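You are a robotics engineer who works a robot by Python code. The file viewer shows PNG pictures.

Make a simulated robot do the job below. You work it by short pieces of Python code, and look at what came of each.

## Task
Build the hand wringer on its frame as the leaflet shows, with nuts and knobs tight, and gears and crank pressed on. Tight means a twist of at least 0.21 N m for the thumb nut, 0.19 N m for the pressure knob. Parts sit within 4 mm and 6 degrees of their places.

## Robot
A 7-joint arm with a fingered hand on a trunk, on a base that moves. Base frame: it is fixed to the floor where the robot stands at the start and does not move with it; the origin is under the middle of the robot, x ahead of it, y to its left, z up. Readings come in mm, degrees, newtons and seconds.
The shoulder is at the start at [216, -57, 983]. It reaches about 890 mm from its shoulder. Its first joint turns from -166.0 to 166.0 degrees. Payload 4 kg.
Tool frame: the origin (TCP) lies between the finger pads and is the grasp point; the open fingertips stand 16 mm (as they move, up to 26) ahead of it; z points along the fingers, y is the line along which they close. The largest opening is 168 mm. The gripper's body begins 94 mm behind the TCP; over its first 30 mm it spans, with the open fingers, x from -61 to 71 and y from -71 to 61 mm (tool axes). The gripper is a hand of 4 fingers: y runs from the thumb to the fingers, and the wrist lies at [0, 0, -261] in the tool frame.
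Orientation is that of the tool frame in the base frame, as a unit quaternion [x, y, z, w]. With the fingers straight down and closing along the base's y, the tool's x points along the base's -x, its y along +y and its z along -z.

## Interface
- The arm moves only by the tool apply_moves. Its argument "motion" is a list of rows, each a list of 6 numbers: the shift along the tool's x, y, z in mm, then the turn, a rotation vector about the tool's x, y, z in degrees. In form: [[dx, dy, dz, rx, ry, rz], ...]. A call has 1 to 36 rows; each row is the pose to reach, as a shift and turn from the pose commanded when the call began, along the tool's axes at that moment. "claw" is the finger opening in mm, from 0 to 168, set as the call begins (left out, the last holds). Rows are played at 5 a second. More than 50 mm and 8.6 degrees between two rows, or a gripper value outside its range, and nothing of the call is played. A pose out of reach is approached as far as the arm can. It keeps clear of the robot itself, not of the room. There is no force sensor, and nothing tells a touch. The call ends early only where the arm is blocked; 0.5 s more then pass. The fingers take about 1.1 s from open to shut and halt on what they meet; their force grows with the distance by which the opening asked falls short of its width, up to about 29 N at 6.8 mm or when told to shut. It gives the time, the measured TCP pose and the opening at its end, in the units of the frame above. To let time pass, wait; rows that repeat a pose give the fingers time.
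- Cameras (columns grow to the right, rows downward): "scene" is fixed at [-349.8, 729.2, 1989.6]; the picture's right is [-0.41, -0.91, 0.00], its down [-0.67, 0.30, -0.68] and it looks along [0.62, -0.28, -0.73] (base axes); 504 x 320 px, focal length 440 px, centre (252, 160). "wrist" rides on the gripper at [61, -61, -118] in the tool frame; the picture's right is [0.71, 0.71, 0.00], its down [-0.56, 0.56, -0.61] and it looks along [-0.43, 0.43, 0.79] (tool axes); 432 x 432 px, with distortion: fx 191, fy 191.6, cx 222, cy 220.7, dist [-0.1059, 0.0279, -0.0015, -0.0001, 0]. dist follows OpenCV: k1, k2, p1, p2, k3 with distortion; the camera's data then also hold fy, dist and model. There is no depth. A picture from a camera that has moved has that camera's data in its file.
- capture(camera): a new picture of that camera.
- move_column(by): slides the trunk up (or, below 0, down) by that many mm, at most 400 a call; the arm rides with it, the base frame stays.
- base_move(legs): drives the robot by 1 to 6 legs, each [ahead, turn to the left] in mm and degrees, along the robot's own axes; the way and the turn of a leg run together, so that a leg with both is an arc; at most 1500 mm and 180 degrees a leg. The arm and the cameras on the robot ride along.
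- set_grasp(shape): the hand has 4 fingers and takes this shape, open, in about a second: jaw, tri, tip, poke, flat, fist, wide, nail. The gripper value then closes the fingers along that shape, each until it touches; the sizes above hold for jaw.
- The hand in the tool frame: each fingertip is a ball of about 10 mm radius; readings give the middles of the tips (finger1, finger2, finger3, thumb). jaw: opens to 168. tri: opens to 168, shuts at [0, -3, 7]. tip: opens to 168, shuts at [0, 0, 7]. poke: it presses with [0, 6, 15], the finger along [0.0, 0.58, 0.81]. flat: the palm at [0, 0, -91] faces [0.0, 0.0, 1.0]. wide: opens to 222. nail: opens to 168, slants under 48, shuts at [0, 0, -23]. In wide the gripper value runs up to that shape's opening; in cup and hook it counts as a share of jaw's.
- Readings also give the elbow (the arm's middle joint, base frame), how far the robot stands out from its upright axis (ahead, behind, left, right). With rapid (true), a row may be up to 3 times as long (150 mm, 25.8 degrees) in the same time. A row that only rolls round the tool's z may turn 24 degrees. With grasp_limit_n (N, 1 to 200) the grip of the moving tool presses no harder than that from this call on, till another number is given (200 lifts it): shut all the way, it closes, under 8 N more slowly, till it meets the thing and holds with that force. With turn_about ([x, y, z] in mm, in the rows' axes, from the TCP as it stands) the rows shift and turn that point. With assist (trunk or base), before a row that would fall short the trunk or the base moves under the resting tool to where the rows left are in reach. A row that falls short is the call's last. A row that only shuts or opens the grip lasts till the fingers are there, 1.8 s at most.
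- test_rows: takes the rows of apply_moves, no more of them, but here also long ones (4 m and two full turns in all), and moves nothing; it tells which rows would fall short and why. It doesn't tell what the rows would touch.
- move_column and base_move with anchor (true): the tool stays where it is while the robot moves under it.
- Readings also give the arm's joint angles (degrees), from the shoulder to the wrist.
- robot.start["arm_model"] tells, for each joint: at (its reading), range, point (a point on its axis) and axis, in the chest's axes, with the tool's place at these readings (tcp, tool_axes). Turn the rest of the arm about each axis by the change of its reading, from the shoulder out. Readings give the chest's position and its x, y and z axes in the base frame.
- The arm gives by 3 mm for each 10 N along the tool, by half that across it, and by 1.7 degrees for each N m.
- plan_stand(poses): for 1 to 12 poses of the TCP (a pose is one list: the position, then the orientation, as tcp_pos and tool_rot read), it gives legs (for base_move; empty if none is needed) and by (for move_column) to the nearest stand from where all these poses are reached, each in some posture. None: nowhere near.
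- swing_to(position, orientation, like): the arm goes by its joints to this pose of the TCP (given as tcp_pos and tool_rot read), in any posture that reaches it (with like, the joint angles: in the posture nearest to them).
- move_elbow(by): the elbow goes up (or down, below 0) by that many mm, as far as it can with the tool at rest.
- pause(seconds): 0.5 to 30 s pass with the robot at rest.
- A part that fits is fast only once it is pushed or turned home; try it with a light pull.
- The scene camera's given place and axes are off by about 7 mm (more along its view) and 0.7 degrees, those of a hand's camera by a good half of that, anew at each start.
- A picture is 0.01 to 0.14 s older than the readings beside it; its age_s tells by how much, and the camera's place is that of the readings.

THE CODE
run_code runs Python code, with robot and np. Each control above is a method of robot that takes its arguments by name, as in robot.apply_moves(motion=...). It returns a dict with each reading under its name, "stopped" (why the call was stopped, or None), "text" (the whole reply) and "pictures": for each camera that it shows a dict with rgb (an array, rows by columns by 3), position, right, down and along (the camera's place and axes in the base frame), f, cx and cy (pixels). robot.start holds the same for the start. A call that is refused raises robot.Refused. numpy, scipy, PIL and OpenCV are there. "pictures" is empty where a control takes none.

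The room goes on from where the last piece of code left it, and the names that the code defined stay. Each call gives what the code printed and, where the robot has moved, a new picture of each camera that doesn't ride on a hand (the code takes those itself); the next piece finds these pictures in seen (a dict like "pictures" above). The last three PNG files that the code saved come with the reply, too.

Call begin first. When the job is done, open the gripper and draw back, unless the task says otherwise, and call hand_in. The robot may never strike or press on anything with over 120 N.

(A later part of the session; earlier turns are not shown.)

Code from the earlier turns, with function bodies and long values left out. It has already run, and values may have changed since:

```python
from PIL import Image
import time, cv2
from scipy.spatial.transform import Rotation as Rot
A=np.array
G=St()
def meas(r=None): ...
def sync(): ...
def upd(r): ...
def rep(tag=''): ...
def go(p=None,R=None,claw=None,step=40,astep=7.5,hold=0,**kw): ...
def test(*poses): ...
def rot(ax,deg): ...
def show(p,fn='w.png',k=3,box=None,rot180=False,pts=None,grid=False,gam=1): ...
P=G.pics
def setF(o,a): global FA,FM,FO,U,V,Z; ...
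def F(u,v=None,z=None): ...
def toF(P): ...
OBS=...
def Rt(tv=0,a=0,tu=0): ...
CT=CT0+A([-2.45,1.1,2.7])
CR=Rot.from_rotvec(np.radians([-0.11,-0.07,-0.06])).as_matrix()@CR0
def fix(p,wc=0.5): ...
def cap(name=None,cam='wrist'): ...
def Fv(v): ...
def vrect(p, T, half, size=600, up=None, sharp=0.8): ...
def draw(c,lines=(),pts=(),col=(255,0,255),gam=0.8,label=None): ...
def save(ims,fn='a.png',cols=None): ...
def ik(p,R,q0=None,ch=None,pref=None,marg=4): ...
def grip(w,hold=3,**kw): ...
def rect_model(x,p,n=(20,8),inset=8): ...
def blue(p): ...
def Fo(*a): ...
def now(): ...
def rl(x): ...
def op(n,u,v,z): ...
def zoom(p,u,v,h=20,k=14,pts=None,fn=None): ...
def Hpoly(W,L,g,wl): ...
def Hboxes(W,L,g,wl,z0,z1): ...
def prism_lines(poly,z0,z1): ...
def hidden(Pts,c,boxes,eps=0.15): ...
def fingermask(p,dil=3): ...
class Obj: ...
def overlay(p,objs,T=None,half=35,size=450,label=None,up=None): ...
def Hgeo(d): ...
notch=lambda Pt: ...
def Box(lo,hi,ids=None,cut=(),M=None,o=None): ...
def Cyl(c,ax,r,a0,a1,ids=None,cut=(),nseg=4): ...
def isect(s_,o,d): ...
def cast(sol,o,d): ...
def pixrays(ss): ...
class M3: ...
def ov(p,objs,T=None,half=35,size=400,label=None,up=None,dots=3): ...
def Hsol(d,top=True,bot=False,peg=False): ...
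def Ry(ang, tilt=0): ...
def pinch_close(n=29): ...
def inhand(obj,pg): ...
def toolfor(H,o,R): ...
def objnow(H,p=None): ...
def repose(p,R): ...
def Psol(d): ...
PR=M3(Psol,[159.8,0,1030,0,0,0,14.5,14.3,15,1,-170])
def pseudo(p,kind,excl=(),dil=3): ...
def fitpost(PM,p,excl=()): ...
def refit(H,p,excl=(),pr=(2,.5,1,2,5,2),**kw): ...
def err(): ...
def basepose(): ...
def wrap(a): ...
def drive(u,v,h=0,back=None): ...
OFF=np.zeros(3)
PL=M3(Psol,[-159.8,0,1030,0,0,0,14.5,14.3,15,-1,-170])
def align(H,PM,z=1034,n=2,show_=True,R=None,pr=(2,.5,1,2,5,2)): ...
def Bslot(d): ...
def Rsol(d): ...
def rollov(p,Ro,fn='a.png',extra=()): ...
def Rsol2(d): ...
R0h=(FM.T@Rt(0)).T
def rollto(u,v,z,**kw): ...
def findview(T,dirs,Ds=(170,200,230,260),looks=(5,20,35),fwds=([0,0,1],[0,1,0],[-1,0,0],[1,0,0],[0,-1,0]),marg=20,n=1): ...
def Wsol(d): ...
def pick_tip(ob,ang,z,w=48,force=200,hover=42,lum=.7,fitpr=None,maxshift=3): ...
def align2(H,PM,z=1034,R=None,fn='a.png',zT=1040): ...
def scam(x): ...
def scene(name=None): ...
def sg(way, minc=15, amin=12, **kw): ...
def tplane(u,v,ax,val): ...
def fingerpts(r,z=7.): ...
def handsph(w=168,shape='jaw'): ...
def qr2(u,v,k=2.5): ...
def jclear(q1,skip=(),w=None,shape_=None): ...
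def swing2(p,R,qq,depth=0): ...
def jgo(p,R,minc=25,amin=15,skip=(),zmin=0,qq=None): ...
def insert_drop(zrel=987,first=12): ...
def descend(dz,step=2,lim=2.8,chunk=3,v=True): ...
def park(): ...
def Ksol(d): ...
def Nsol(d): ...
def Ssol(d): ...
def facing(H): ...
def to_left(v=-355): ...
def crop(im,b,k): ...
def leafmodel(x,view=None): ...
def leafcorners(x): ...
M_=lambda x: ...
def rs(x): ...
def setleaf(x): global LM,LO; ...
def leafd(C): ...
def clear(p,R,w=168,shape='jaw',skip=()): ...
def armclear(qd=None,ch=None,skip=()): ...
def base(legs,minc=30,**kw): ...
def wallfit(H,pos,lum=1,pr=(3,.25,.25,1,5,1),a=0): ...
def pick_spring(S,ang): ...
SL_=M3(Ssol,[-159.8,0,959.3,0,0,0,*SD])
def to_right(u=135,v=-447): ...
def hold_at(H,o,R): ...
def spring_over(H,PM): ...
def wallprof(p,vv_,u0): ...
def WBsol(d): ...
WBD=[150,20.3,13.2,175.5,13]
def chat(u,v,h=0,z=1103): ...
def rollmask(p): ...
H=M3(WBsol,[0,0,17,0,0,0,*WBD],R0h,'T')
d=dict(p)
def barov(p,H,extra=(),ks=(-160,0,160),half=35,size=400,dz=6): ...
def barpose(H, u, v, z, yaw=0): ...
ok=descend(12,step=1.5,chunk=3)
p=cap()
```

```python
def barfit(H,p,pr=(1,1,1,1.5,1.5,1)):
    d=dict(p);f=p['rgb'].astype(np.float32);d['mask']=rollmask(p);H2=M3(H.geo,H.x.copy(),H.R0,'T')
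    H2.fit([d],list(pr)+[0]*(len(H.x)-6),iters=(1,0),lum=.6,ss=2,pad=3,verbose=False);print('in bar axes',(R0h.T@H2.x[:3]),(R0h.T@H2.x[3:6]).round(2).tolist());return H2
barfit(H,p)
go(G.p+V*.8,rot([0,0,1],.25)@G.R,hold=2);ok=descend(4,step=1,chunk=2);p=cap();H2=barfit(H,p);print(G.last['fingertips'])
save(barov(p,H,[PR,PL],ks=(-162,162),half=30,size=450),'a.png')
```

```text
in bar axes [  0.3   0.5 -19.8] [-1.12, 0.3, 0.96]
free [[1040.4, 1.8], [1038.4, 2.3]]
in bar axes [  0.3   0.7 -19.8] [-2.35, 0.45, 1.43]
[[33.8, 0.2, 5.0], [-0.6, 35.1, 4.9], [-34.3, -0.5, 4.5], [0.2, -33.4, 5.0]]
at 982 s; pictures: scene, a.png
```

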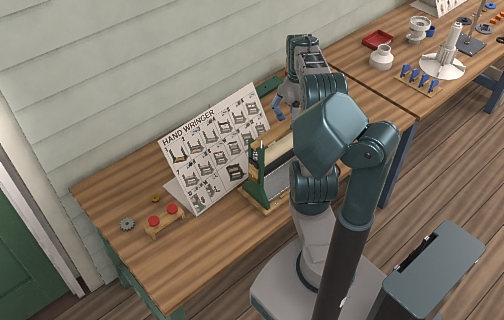

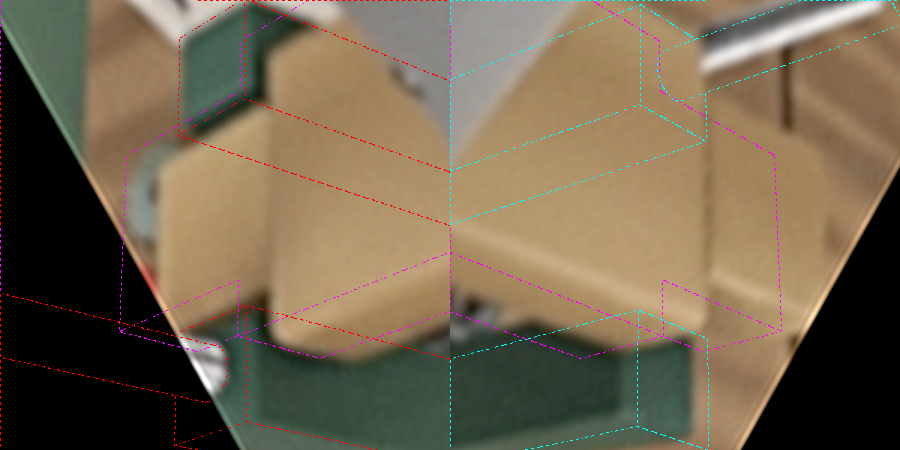

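```python
pm=fix(dict(p),0);pm.pop('cmd');fix(pm)
c=vrect(pm,[160,0,1038],36,900,up=[0,1,0],sharp=1.0)
im=Image.fromarray(draw(c,[A([[u,v,1030] for u,v in((152.6,s_*14.3),(167,s_*14.3),(167,s_*29.3),(152.6,s_*29.3),(152.6,s_*14.3))]) for s_ in(-1,1)]+[A([[150,-20.3,1043.2],[150,-13,1043.2],[175.5,-13,1043.2],[175.5,13,1043.2],[150,13,1043.2],[150,20.3,1043.2],[120,20.3,1043.2]]),A([[120,-20.3,1030],[150,-20.3,1030],[150,-13,1030],[175.5,-13,1030]]),A([[120,-20.3,1043.2],[150,-20.3,1043.2],[150,-20.3,1030]])]));im.save('a.png');rep()
```

```text
t=982.2 tcp [ 536.7  185.3 1040.7] err [-0.8 -0.4  2.3] rerr [-0.9 -0.4 -0.2] w 57.3 stop None J [ 28.6   6.8  -2.3 112.3   2.   69.3 -82.6]
at 982 s; pictures: a.png
```

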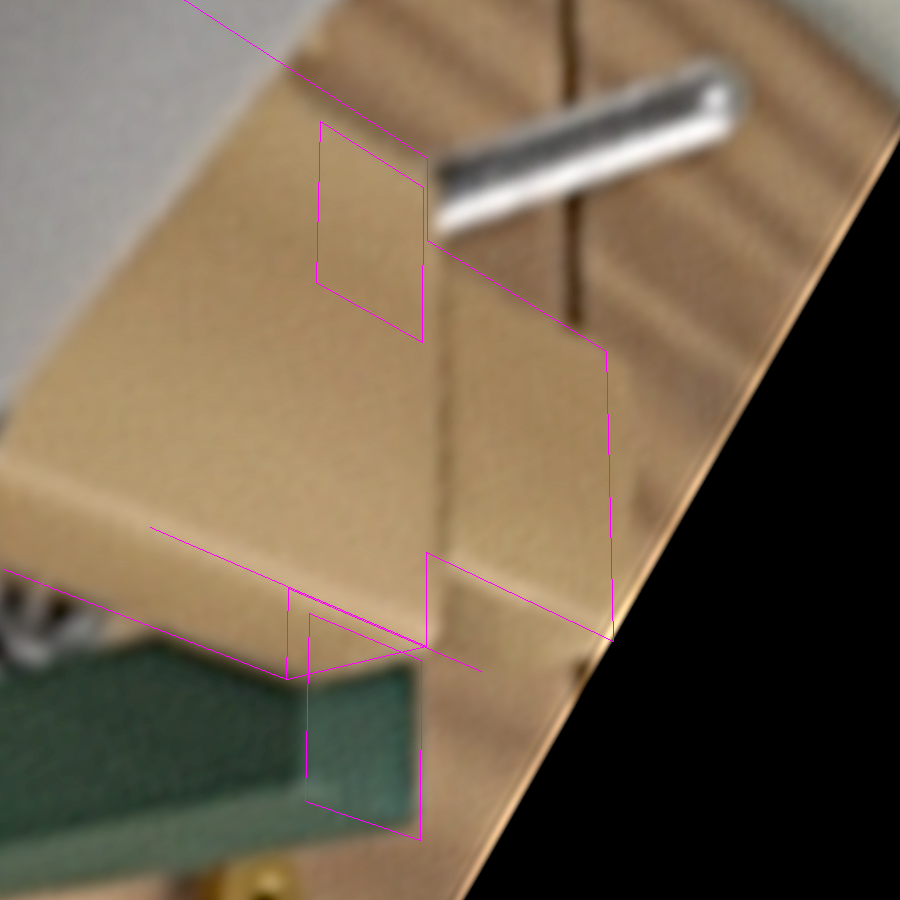

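```python
go(G.p+Z*3,step=1.5,hold=1);go(G.p-U*1.7-V*.4,rot([0,0,1],-.15)@G.R,hold=2);rep()
p0_=cap();ok=descend(8,step=1,chunk=2);rep();p=cap()
save(barov(p0_,H,[PR,PL],ks=(-162,162),half=30,size=400)+barov(p,H,[PR,PL],ks=(-162,162),half=30,size=400),'a.png',2)
```

```text
t=983.6 tcp [ 536.4  187.8 1042.2] err [-0.2  0.6  0.8] rerr [ 0.   0.  -0.1] w 56.7 stop None J [ 28.8   7.2  -2.1 111.8   0.1  70.2 -81.5]
free [[1039.4, 0.1], [1037.4, 1.4], [1035.4, 0.9], [1033.4, 0.5]]
 t=987.0 tcp [ 536.5  187.  1033.9] err [-0.1 -0.2  0.5] rerr [ 0.1 -0.  -0.1] w 56.7 stop None J [ 28.9   7.4  -1.7 113.   -0.3  68.6 -81.3]
at 987 s; pictures: scene, a.png
```

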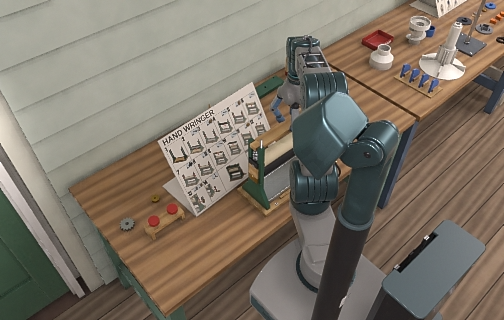

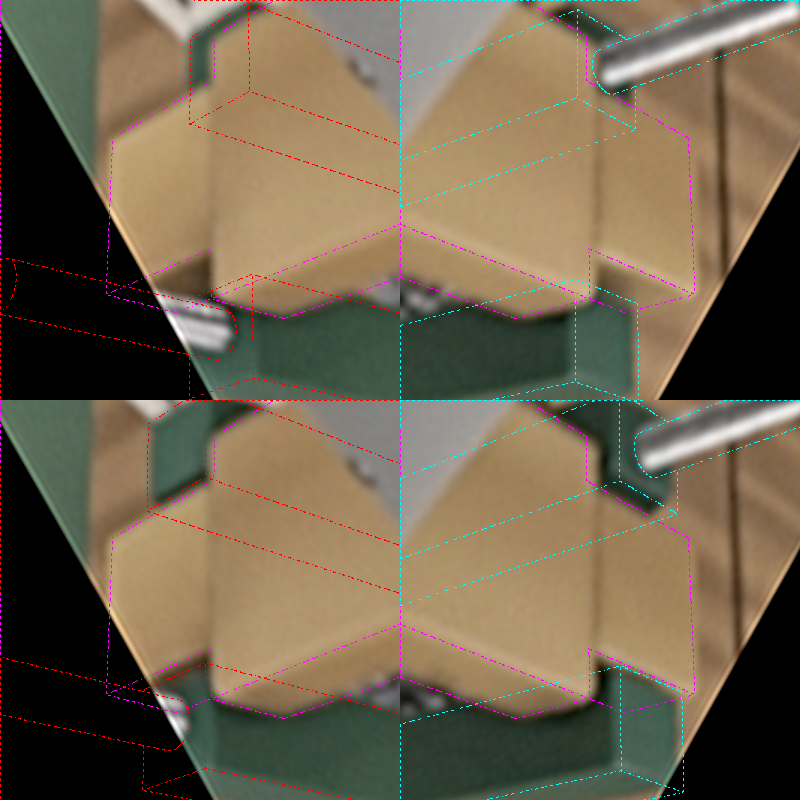

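```python
descend(18,step=3,chunk=9);descend(9,step=1,chunk=1.5,lim=2.2);now()
grip(85,hold=6);go(G.p+Z*60,step=12);grip(168,grasp_limit_n=200)
WBs=M3(WBsol,[0,0,990,0,0,0,*WBD]);OBS['wbar']=([-176,-21,985],[176,21,1005])
sg([(F(0,0,1130),Rt(0))])
if jgo(F(-300,0,1140),Rt(0,-80)) and sg([(F(-300,0,1030),Rt(0,-80))]):
    p=cap('sl3');save([ov(p,[WBs,SL_],T=[-165,0,985],half=40,size=450),draw(vrect(p,[-165,0,985],40,450))],'a.png')
```

```text
free [[1024.4, 1.0], [1015.4, -0.5]]
contact [[1013.9, 1.4], [1012.4, 0.9], [1010.9, 0.1], [1009.4, 1.2], [1007.9, 2.6]] [-0.9 -0.7  2.6]
F [  -2.3    0.3 1010.5] cmd [  -1.4    0.9 1007.9] w 57.7 tips [[33.8, 0.2, 5.0], [-0.6, 35.1, 4.9], [-34.3, -0.5, 4.5], [-0.6, -35.0, 4.8]]
jgo [-300.    0. 1140.] J [-29.5  33.7 -14.9 104.9  20.8  89.8   9.6] err [-0.7 -0.5  0.9] (51.7, 'studL') (139, 'postL') None
at 1005 s; pictures: scene, a.png
```

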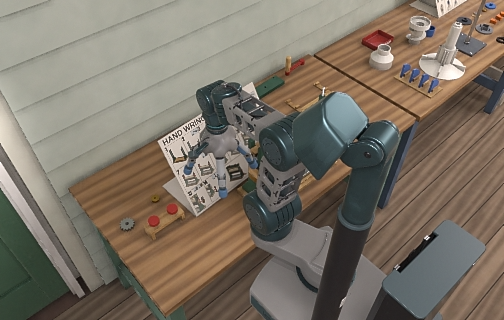

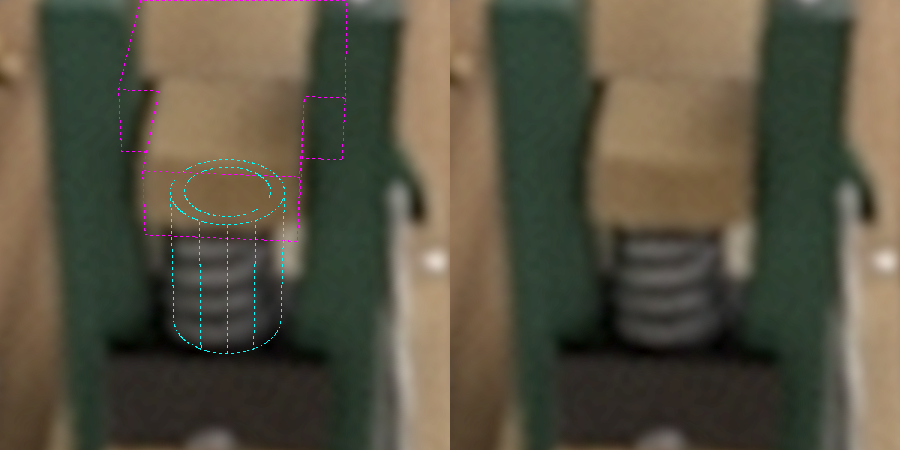

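```python
def TBsol(d):
    hl,hw,h,su,sv,sr,ku,kr=d;cut=[Cyl([k*su,k*sv],2,sr,-5,50,ids=20,nseg=1) for k in(-1,1)]+[Cyl([k*ku,0],2,kr,-5,50,ids=20,nseg=1) for k in(-1,1)]
    return [Box([-hl,-hw,0],[hl,hw,h],ids=1,cut=cut)]
TB=M3(TBsol,[196,425,742.5,0,0,2.1,178,29,15,159.8,21.5,3.8,85,4.5]);TB.fit([P[n] for n in('tb1','tb2','bk1','bk2')],[5,5,0,0,0,2,3,2,4,2,2,1,3,1],iters=(1.5,0),lum=.7,ss=2)
sg([(F(-300,0,1140),Rt(0,-60))])
if park():
    drive(262,-470,0)
    t=G.last['trunk travel left (down, up)'][1]
    if t>6: upd(robot.move_column(by=t-3));sync()
    (u,v0),h=basepose()
    if abs(h)>1.2: base([[0,-h]])
    assert u<274
    base([[-332-v0,0]]);print(toF(G.last['chest position']),armclear())
    if jgo(F(215,330,1060),Rt(12,0)) and sg([(F(196,385,950),Rt(0)),(F(196,400,860),Rt(0))],step=25):
        rep();p=cap('tb3');print(armclear(),clear(G.p,G.R))
        save([ov(p,[TB],T=[196,425,755],half=200,size=1000,up=[0,1,0])[380:620]],'a.png',1)
```

```text
x [195.46, 423.8, 742.5, 0.0, 0.0, 1.86, 177.6, 29.09, 16.39, 158.84, 22.96, 3.8, 84.55, 4.86] sd [0.14, 0.09, 0.03, 0.21, 0.06, 0.12, 0.38, 0.4, 0.25, 0.22, 0.22] res [6.0, 4.9, 5.8, 5.2]
jgo [-268.9  -60.1 1190. ] J [  0.2  -1.6 -42.1 113.7  -1.2  96.4 -42.9] err [-0.1 -0.1 -0.4] (69.9, 'studL') (150, 'postL') None
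[[0.0, 87.9], [-531.6, 0.0], [0.0, -87.9]]
base (array([ 269.1, -481.4]), -1.0600000000000023) None clock: 1018.2
base (array([ 270.3, -329.6]), -1.1600000000000001) None clock: 1019.8
[ 270.7 -329.8 1102.1] (49, 'rollerC')
jgo [ 215.  330. 1060.] J [ -7.9   0.9  14.   89.6   2.7  64.6 -41.5] err [ 1.1 -0.2  1. ] (93.1, 'leaf') (35, 'rollerC') None
 t=1024.8 tcp [976.4 117.2 861. ] err [0.1 0.1 1. ] rerr [ 0.1 -0.2 -0. ] w 167.3 stop None J [ -7.7   0.2  55.9  61.2  -0.1  62.8 -38.4]
(37, 'rollerC') (23.5, 'wall')
at 1025 s; pictures: scene, a.png
```

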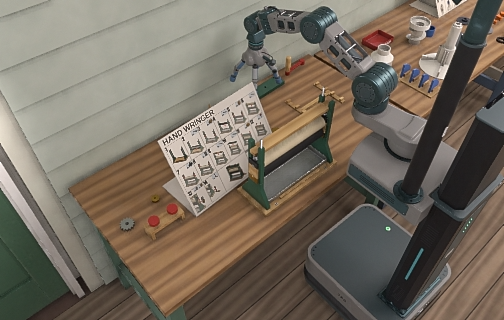

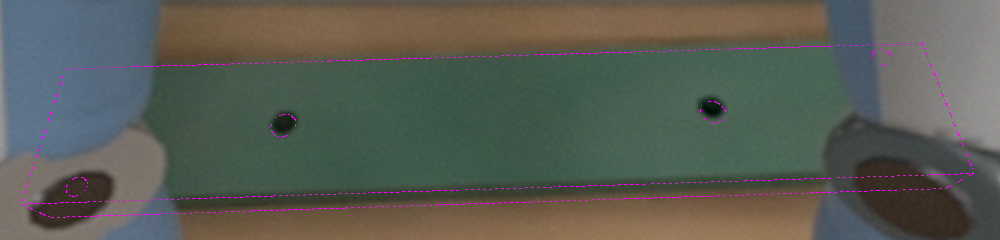

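```python
TBD=[177.7,29.1,16.2,159.8,21.5,3.8,84.8,4.8];R=rot([0,0,1],1.86)@Rt(0);u,v=195.5,424.2
qq,e=ik(F(u,v,760.5),R,pref=A(G.last['joint angles']));print(qq,e,armclear(qq),clear(F(u,v,760.5),R,102,skip=('table',)))
grip(102)
go(F(u,v,800),R,step=15,hold=1);print(armclear());go(F(u,v,770),step=8,hold=1);print(err());descend(10,step=2,chunk=5);now();print(armclear())
grip(0,hold=6,grasp_limit_n=200);now();pg=cap('pg')
go(G.p+Z*16,step=4);go(F(u,400,830),step=12,hold=1);now();p=cap('lift');rep()
show(p,'a.png',k=2.5,box=(0,110,432,300))
```

```text
[ -7.4  -0.   77.9  39.8  -0.   62.3 -40.5] 0.0007506747007282952 (20, 'wall') (4.6, 'wall')
(21, 'wall')
[ 0.4 -0.5  1.2]
free [[765.0, -0.5], [760.0, 0.4]]
F [195.8 424.5 760.4] cmd [195.5 424.2 760. ] w 101.3 tips [[59.6, 0.3, 6.8], [0.3, 59.5, 7.0], [-59.7, -0.2, 7.4], [0.4, -60.5, 7.0]]
(20, 'wall')
F [195.7 424.7 759.9] cmd [195.5 424.2 760. ] w 80.6 tips [[48.7, -0.2, 5.8], [-0.1, 51.2, 7.3], [-50.0, 0.0, 7.8], [0.4, -47.5, 6.0]]
F [195.7 400.8 827.3] cmd [195.5 400.  830. ] w 80.6 tips [[48.7, -0.2, 5.8], [-0.7, 49.7, 6.5], [-50.0, 0.0, 7.8], [0.4, -47.5, 6.0]]
 t=1036.6 tcp [977.  117.7 827.3] err [ 0.9  0.1 -2.7] rerr [-0.  0.  0.] w 80.6 stop None J [ -7.   -0.8  59.5  61.1   0.   59.3 -40.1]
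at 1037 s; pictures: scene, a.png
```

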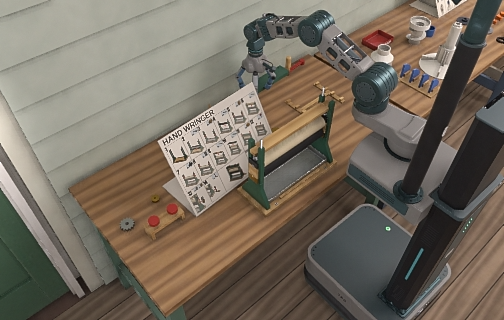

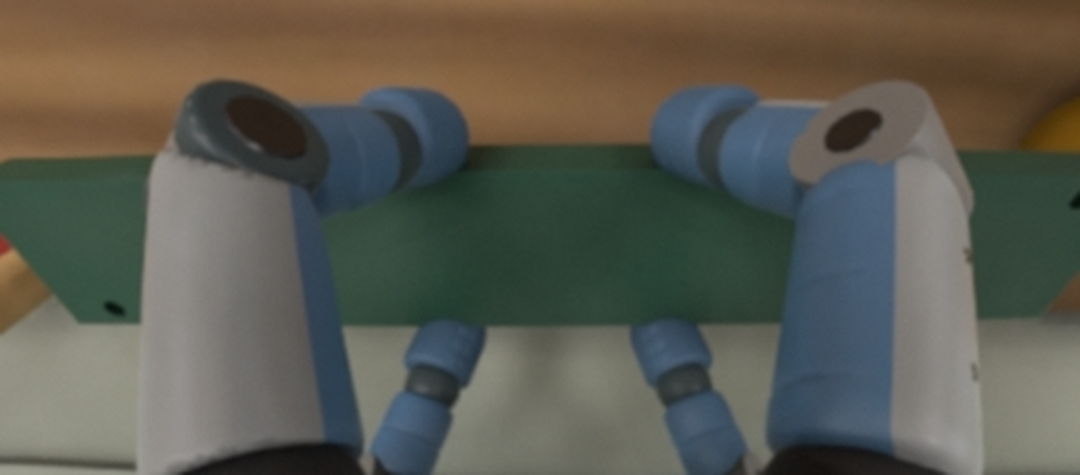

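```python
def rollmask(p):
    m=fingermask(p);k=np.ones((432,432),np.uint8)
    cv2.fillPoly(k,[A([(66,135),(134,135),(148,320),(50,320),(55,185)]),A([(312,135),(374,135),(394,185),(398,320),(302,320)])],0);return m&k
TBt=M3(TBsol,[195.5,424.2,742.5,0,0,1.86,*TBD]);d=dict(pg);d['mask']=rollmask(pg)
TBt.fit([d],[3,3,2,0,0,1]+[0]*8,iters=(1,0,0),lum=.6,ss=2,pad=4);H0=inhand(TBt,pg);print('at grasp',R0h.T@H0.x[:3],np.degrees(Rot.from_matrix(R0h.T@H0.R0).as_rotvec()).round(2).tolist())
ok=sg([(F(215,385,980),Rt(0)),(F(220,360,1060),Rt(6)),(F(230,300,1125),Rt(14))],step=15,astep=3)
base([[-125,0]])
ok=sg([(F(230,170,1135),Rt(30))],step=15,astep=3);p=cap('wall');now()
H=M3(TBsol,[*H0.x[:3],0,0,0,*TBD],R0h,'T');d=dict(p);d['mask']=rollmask(p)
H.fit([d],[3,3,2,1,1,1]+[0]*8,iters=(1.5,0,0),lum=.6,ss=3,pad=4);print('in bar axes',(R0h.T@H.x[:3]).round(2).tolist(),(R0h.T@H.x[3:6]).round(2).tolist())
save(barov(pg,TBt,dz=12)+barov(p,H,dz=12),'a.png',3)
```

```text
x [195.34, 424.65, 741.94, 0.0, 0.0, 2.09, 177.7, 29.1, 16.2, 159.8, 21.5, 3.8, 84.8, 4.8] sd [0.14, 0.08, 0.1, 0.04] res [4.4]
at grasp [ -0.2   0.1 -18. ] [-0.21, -0.17, 0.14]
base (array([ 270.5, -452.4]), -0.7600000000000016) None clock: 1045.2
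F [ 231.3  168.7 1137.1] cmd [ 230.  170. 1135.] w 80.6 tips [[48.6, -0.2, 5.5], [-0.1, 49.8, 5.6], [-50.2, 0.1, 5.9], [0.4, -47.5, 6.0]]
x [-0.03, -0.61, 17.55, 1.13, 1.4, -0.43, 177.7, 29.1, 16.2, 159.8, 21.5, 3.8, 84.8, 4.8] sd [0.16, 0.15, 0.07, 0.12, 0.12, 0.05] res [8.2]
in bar axes [0.45, -0.41, -17.55] [-1.79, 0.19, 0.43]
at 1048 s; pictures: scene, a.png
```

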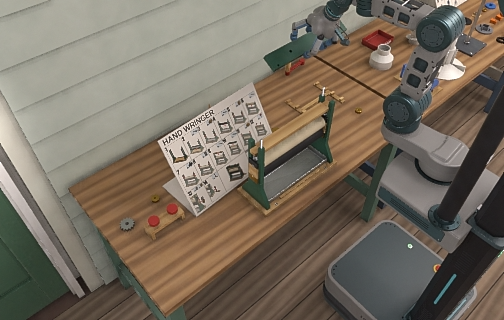

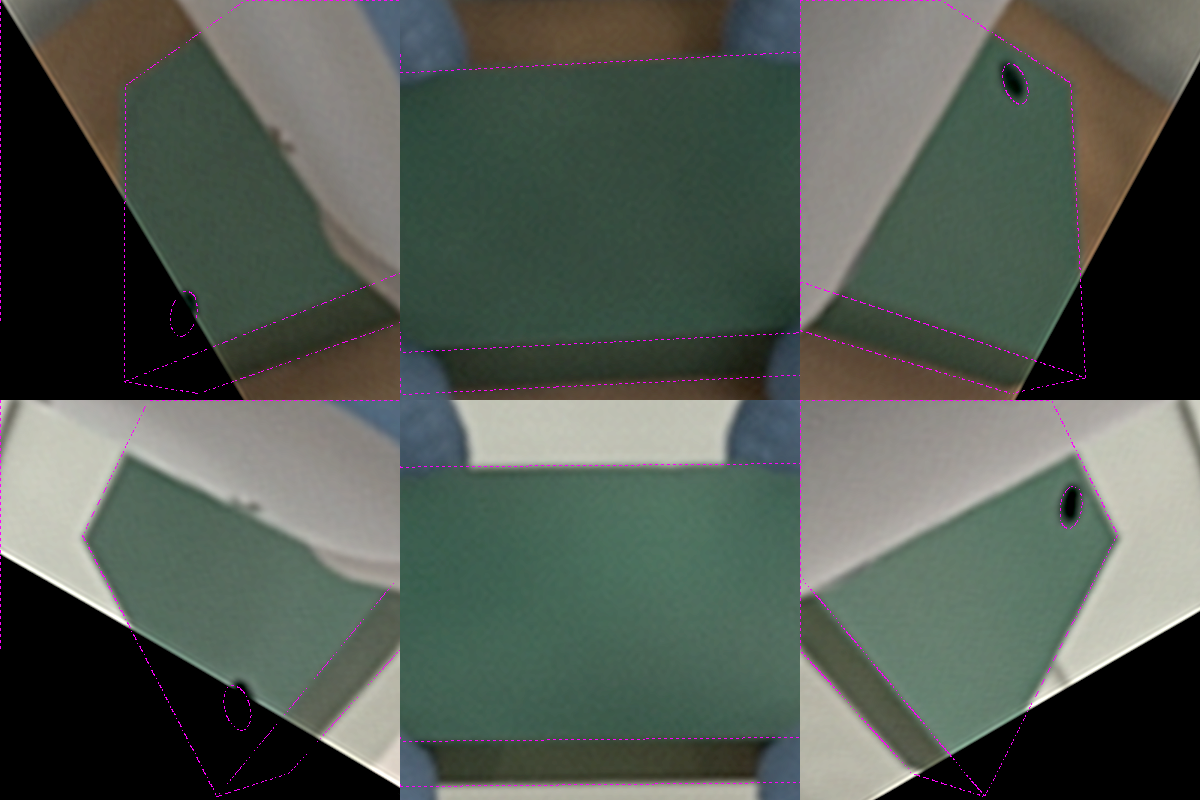

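```python
import inspect
print(toF(G.p), G.R.round(3))
print(G.last.keys())
```

```text
[ 230.  170. 1135.] [[-0.8  0.4  0.5]
 [ 0.5  0.9  0.1]
 [-0.4  0.4 -0.9]]
dict_keys(['stopped', 'text', 'clock', 'tcp_pos', 'tool_rot', 'grip_width', 'shape', 'fingertips', 'joint angles', 'elbow', "joints allow a turn about the tool's z of", 'trunk travel left (down, up)', 'robot x, y, heading', 'stands out', 'chest position', 'chest axes', 'pictures'])
at 1048 s; pictures: none, as the robot has not moved
```

```python
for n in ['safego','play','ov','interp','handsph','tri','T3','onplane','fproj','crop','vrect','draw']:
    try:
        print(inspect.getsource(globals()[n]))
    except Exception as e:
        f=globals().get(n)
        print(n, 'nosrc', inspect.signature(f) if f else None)
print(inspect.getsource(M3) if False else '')
np.set_printoptions(precision=2,suppress=True)
print(OFF, CT, CR)
```

```text
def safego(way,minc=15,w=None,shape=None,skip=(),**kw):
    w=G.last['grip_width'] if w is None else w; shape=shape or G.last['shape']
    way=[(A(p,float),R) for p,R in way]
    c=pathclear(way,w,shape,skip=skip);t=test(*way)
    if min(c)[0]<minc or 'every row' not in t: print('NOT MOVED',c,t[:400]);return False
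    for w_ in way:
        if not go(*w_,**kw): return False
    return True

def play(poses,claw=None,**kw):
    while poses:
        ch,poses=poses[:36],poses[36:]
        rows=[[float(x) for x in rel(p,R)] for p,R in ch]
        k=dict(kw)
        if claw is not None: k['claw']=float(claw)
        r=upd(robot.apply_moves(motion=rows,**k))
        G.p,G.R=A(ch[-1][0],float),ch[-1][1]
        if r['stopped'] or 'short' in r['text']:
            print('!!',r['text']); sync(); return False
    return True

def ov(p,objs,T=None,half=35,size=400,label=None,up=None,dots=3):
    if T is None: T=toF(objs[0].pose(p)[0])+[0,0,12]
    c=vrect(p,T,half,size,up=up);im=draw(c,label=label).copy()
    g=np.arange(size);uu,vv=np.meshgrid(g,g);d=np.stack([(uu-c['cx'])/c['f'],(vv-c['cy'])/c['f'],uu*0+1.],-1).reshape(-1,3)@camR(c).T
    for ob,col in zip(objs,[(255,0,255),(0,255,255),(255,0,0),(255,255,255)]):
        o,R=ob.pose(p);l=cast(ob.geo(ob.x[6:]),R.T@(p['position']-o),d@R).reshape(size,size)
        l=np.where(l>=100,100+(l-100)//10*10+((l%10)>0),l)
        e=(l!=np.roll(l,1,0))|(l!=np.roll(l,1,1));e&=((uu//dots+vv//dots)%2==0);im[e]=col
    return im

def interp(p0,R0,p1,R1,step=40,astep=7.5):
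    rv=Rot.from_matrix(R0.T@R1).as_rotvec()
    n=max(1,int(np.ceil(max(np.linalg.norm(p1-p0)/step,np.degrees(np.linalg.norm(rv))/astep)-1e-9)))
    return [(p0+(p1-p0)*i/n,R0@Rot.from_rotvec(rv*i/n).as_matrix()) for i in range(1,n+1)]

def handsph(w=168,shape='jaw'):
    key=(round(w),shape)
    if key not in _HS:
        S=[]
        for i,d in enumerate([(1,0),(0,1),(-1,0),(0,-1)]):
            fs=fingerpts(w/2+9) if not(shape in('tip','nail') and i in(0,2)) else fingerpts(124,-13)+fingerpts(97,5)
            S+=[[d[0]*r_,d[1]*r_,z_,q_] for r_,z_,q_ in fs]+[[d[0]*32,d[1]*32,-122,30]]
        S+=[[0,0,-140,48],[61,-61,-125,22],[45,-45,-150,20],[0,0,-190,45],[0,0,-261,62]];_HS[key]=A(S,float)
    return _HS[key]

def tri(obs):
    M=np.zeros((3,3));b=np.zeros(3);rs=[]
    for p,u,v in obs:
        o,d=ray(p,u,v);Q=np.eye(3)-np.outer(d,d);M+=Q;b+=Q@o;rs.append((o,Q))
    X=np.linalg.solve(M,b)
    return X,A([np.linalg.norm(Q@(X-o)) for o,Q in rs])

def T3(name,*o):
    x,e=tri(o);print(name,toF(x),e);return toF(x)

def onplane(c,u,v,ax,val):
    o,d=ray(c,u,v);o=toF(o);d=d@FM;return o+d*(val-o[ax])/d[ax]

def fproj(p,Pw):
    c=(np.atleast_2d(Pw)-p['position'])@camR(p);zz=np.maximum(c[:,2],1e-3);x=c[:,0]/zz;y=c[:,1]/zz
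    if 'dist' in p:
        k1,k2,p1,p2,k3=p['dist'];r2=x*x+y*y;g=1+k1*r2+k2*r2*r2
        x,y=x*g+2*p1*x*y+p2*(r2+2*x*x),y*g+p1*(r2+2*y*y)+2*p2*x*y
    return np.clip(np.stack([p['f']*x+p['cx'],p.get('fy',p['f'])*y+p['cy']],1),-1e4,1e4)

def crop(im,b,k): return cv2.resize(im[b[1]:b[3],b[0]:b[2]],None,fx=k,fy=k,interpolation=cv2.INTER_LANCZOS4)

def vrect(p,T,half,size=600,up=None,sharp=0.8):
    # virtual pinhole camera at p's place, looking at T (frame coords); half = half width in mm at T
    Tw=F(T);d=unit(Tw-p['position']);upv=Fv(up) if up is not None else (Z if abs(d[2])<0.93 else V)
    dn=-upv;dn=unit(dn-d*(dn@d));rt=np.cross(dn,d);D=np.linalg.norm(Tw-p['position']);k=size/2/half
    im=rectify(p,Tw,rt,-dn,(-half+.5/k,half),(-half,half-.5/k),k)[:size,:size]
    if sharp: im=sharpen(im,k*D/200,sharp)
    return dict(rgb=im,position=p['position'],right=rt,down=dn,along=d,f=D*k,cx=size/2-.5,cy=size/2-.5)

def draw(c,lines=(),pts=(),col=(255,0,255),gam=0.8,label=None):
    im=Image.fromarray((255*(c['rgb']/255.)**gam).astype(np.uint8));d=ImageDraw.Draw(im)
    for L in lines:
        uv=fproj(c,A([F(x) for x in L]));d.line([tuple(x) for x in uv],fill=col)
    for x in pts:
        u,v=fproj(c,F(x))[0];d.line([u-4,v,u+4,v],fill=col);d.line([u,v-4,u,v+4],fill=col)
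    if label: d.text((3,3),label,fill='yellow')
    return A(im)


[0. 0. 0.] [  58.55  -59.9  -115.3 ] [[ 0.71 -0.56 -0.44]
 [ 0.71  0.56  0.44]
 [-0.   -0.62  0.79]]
at 1048 s; pictures: none, as the robot has not moved
```

```python
p_,R_=barpose(H,0,0,1090)
print(toF(p_), test((F(150,30,1125),Rt(10)),(p_,R_)))
ok=sg([(F(150,30,1125),Rt(10)),(p_,R_)],minc=10,step=15,astep=3,hold=2);rep()
p=cap('tb1');show(p,'a.png',k=2.2)
H2=barfit(H,p)
save(barov(p,H2,[PL,PR]),'b.png')
print(objnow(H2,p['est']))
```

```text
[  -0.45    0.41 1107.55] every row is in reach
fingertips at the last pose, as now bent (base frame): [[492.0, 209.0, 1103.0], [559.0, 230.0, 1103.0], [580.0, 162.0, 1103.0], [513.0, 143.0, 1103.0]]
 t=1054.8 tcp [ 536.   186.7 1107.8] err [-0.41  0.54  0.25] rerr [-0.    0.    0.26] w 79.9 stop None J [-31.8  -5.6  -2.6  98.9  -0.3  83.6  -8.2]
in bar axes [  1.01  -0.38 -18.23] [-2.0, 0.35, 0.49]
(array([   0.25,   -0.08, 1089.45]), array([-2.  ,  0.36,  0.26]))
at 1055 s; pictures: scene, a.png, b.png
```

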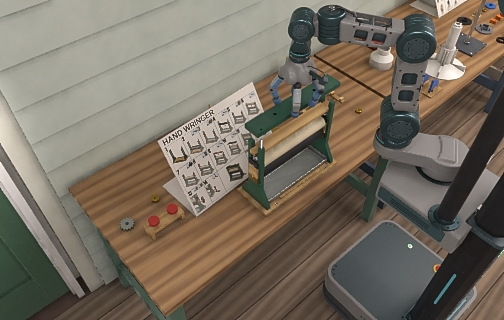

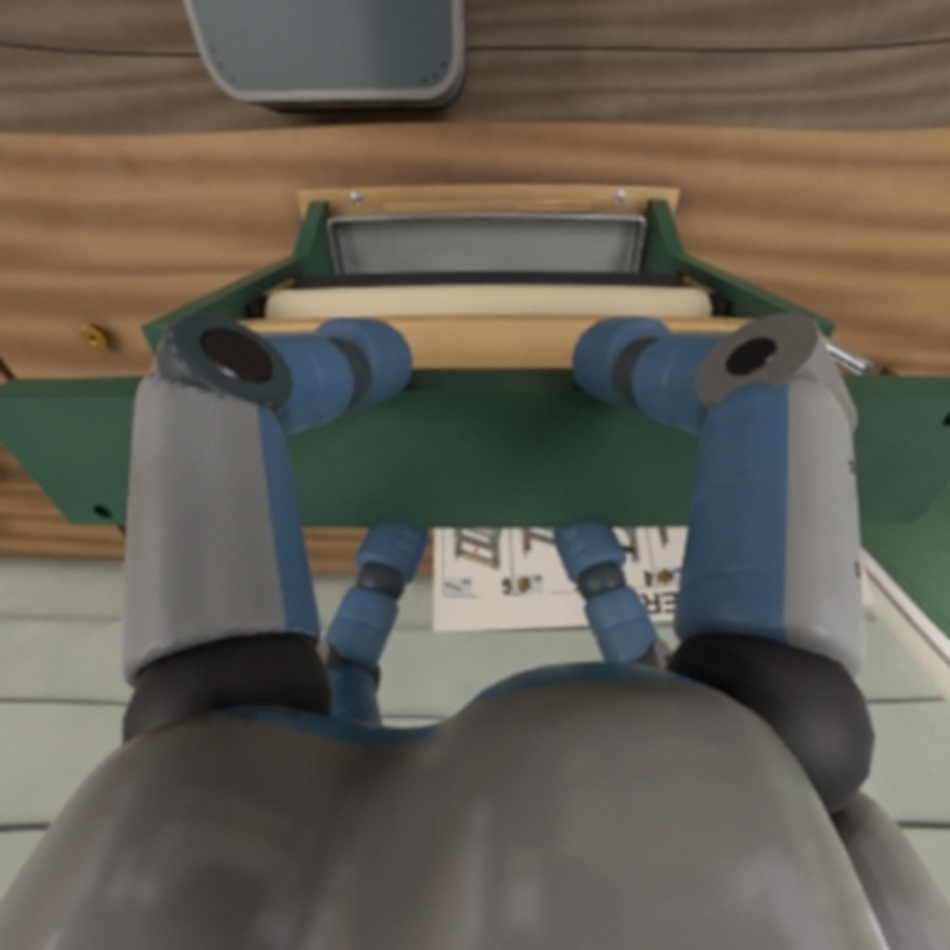

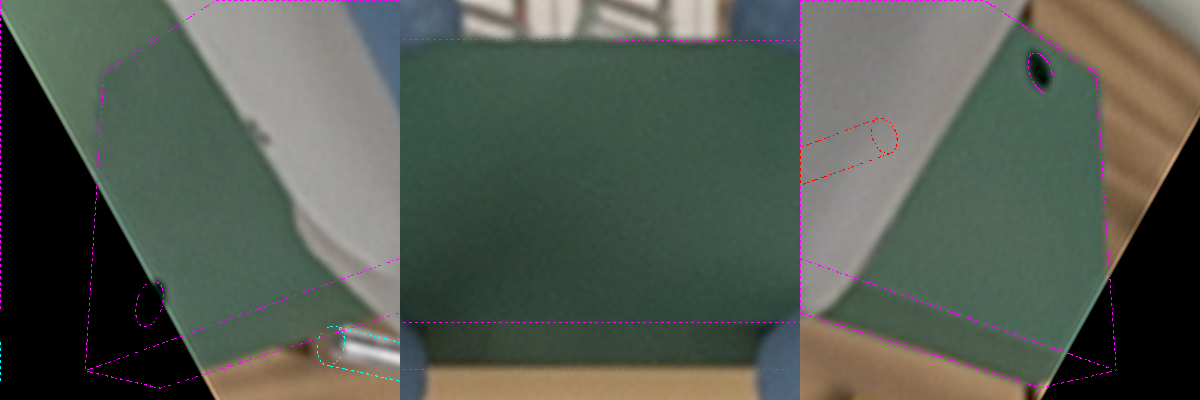

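```python
def barpose2(H,u,v,z,yaw=0,roll=0,pitch=0):
    # full orientation: bar's rotation in frame axes = (roll about U, pitch about V, yaw)
    Rh=Rot.from_rotvec(np.radians(H.x[3:6])).as_matrix()@H.R0
    Rb=FM@Rot.from_rotvec(np.radians([roll,pitch,yaw])).as_matrix()
    R=Rb@Rh.T
    return F(u,v,z)-R@H.x[:3],R
Hm=M3(H.geo,(H.x+H2.x)/2,H.R0,'T')
p_,R_=barpose2(Hm,0,0,1072,roll=-0.6)
go(p_,R_,step=6,astep=1,hold=2);rep()
p=cap('tb2');show(p,'a.png',k=2.2)
H2=barfit(Hm,p)
print(objnow(H2,p['est']))
QL=fitpost(PL,p);QR=fitpost(PR,p);print(QL.x[:3],QR.x[:3])
save([ov(p,[H2,PL],T=[-150,-21.5,1055],half=35,size=600,up=[0,1,0]),ov(p,[H2,PR],T=[160,-10,1055],half=45,size=600,up=[0,1,0])],'b.png')
```

```text
t=1057.2 tcp [ 536.8  186.1 1091. ] err [ 0.9  -0.29  1.11] rerr [ 0.02 -0.02  0.18] w 79.9 stop None J [-32.1  -7.3  -3.5 103.4   5.1  79.2 -11.4]
in bar axes [  1.17  -0.3  -18.29] [-1.77, 0.37, 0.48]
(array([   0.71,    0.49, 1072.15]), array([-0.46,  0.11,  0.16]))
[-157.97    1.12 1030.  ] [ 157.66    0.09 1030.  ]
at 1057 s; pictures: scene, a.png, b.png
```

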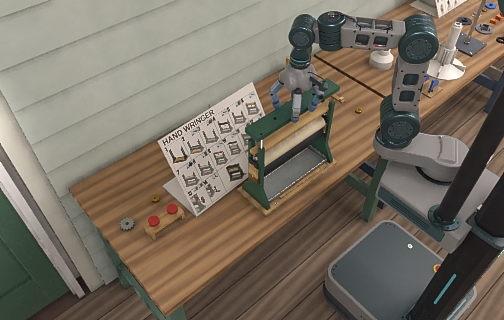

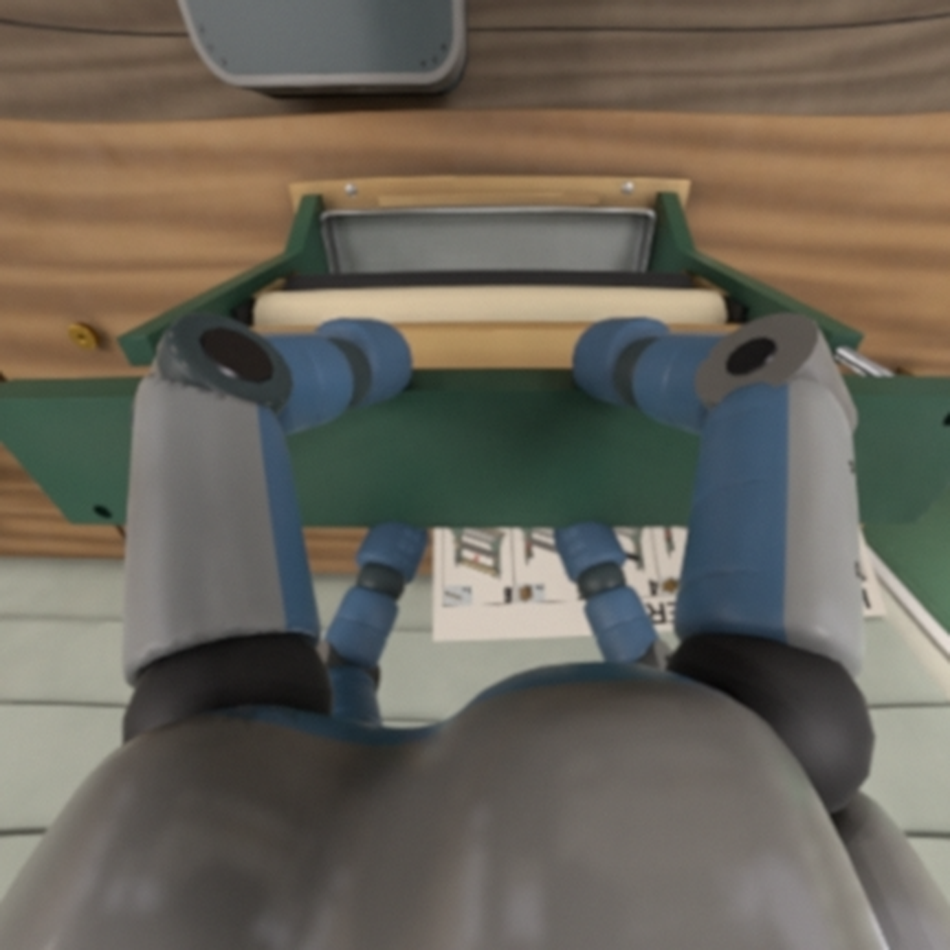

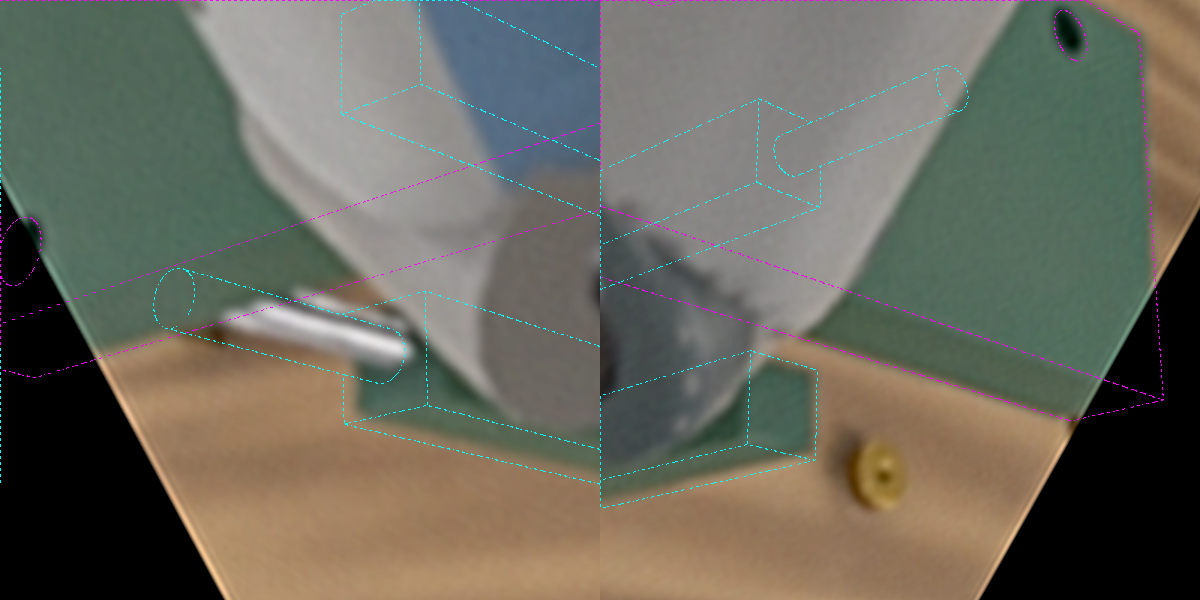

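```python
Hm=M3(H.geo,H2.x.copy(),H.R0,'T')
def mv(du=0,dv=0,dz=0,yaw=0,pitch=0,roll=0,step=3,astep=.6,hold=1):
    R=FM@Rot.from_rotvec(np.radians([roll,pitch,yaw])).as_matrix()@FM.T@G.R
    return go(G.p+Fv([du,dv,dz]),R,step=step,astep=astep,hold=hold)
def rerr(): return np.degrees(Rot.from_matrix(meas()[1]@G.R.T).as_rotvec())@FM
def st(tag=''): print(tag,'cmd',toF(G.p),'err',err(),'rerr',rerr(),'w',G.last['grip_width'])
mv(du=-.7,yaw=-.3);st()
for i in range(6):
    mv(dz=-2);st()
    if err()[2]>2.8 or np.abs(rerr()[:2]).max()>.9: break
p=cap('tb3');show(p,'a.png',k=2.2)
H2=barfit(Hm,p)
print(objnow(H2,p['est']))
QL=fitpost(PL,p);QR=fitpost(PR,p);print(QL.x[:3],QR.x[:3])
save([ov(p,[H2,PL],T=[-150,-21.5,1055],half=35,size=600,up=[0,1,0]),ov(p,[H2,PR],T=[160,-10,1055],half=45,size=600,up=[0,1,0])],'b.png')
```

```text
cmd [  -1.52   -0.01 1089.89] err [ 0.26 -0.7   1.61] rerr [-0.17  0.14 -0.1 ] w 79.9
 cmd [  -1.52   -0.01 1087.89] err [ 0.78 -1.07  0.91] rerr [-0.17  0.14 -0.1 ] w 79.9
 cmd [  -1.52   -0.01 1085.89] err [-0.05 -1.03  1.21] rerr [-0.07  0.08 -0.1 ] w 79.9
 cmd [  -1.52   -0.01 1083.89] err [ 0.38 -0.32  2.21] rerr [0.02 0.02 0.01] w 79.9
 cmd [  -1.52   -0.01 1081.89] err [-0.17  0.27  2.61] rerr [-0.06 -0.33  0.  ] w 79.9
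 cmd [  -1.52   -0.01 1079.89] err [ 1.17 -1.51  1.21] rerr [ 0.02 -0.65 -0.  ] w 80.0
 cmd [  -1.52   -0.01 1077.89] err [ 0.29 -0.61  1.61] rerr [ 0.25 -0.93 -0.11] w 80.0
in bar axes [  2.1   -0.17 -18.37] [-1.53, -0.22, 0.63]
(array([   1.04,   -0.04, 1060.36]), array([-0.06, -1.19, -0.22]))
[-157.36    1.39 1030.  ] [ 156.4    -0.07 1030.  ]
at 1064 s; pictures: scene, a.png, b.png
```

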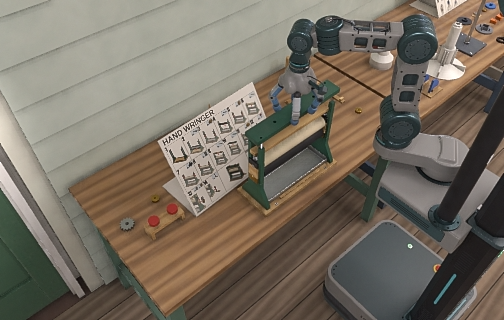

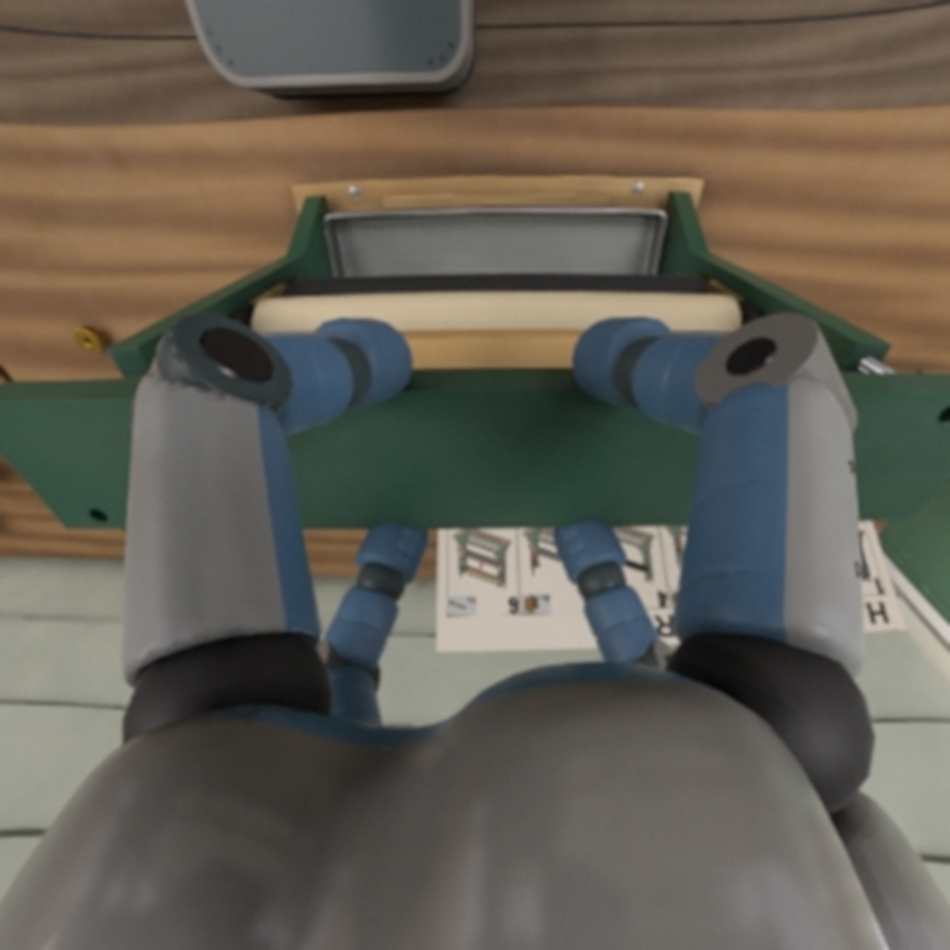

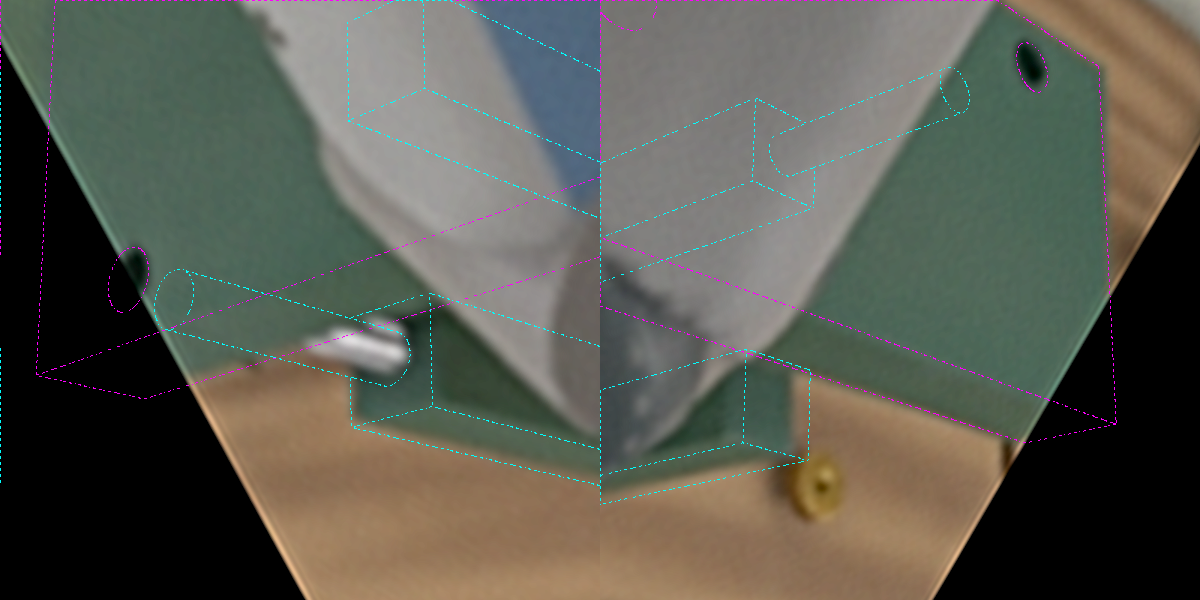

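```python
def about(c,yaw=0,pitch=0,roll=0,d=(0,0,0),step=2,astep=.3,hold=1):
    Q=FM@Rot.from_rotvec(np.radians([roll,pitch,yaw])).as_matrix()@FM.T;c=F(c)
    return go(c+Q@(G.p-c)+Fv(d),Q@G.R,step=step,astep=astep,hold=hold)
cL=[-159.8,-21.5,1060]
tot=0;found=False
for y in [.2,.2,.2,.2,-.4,-.4,-.2,-.2,-.2,-.2]:
    about(cL,yaw=y);tot+=y;st('%.1f'%tot)
    if abs(rerr()[1])<.35: found=True;break
p=cap('tb4')
H2=barfit(Hm,p)
print(objnow(H2,p['est']))
QL=fitpost(PL,p);QR=fitpost(PR,p);print(QL.x[:3],QR.x[:3])
save([ov(p,[H2,PL],T=[-150,-21.5,1055],half=35,size=600,up=[0,1,0]),ov(p,[H2,PR],T=[160,-10,1055],half=45,size=600,up=[0,1,0])],'b.png')
```

```text
0.2 cmd [  -1.59    0.55 1077.89] err [ 0.37 -1.16  1.61] rerr [ 0.25 -0.92 -0.31] w 80.0
0.4 cmd [  -1.67    1.1  1077.89] err [ 1.02 -0.53  0.71] rerr [-0.04 -0.08 -0.03] w 79.9
in bar axes [  1.29  -0.3  -18.51] [-1.65, 0.22, 0.53]
(array([   0.24,    0.94, 1059.74]), array([-0.38, -0.12,  0.15]))
[-157.32    1.28 1030.  ] [ 156.77    1.01 1030.  ]
at 1066 s; pictures: scene, b.png
```

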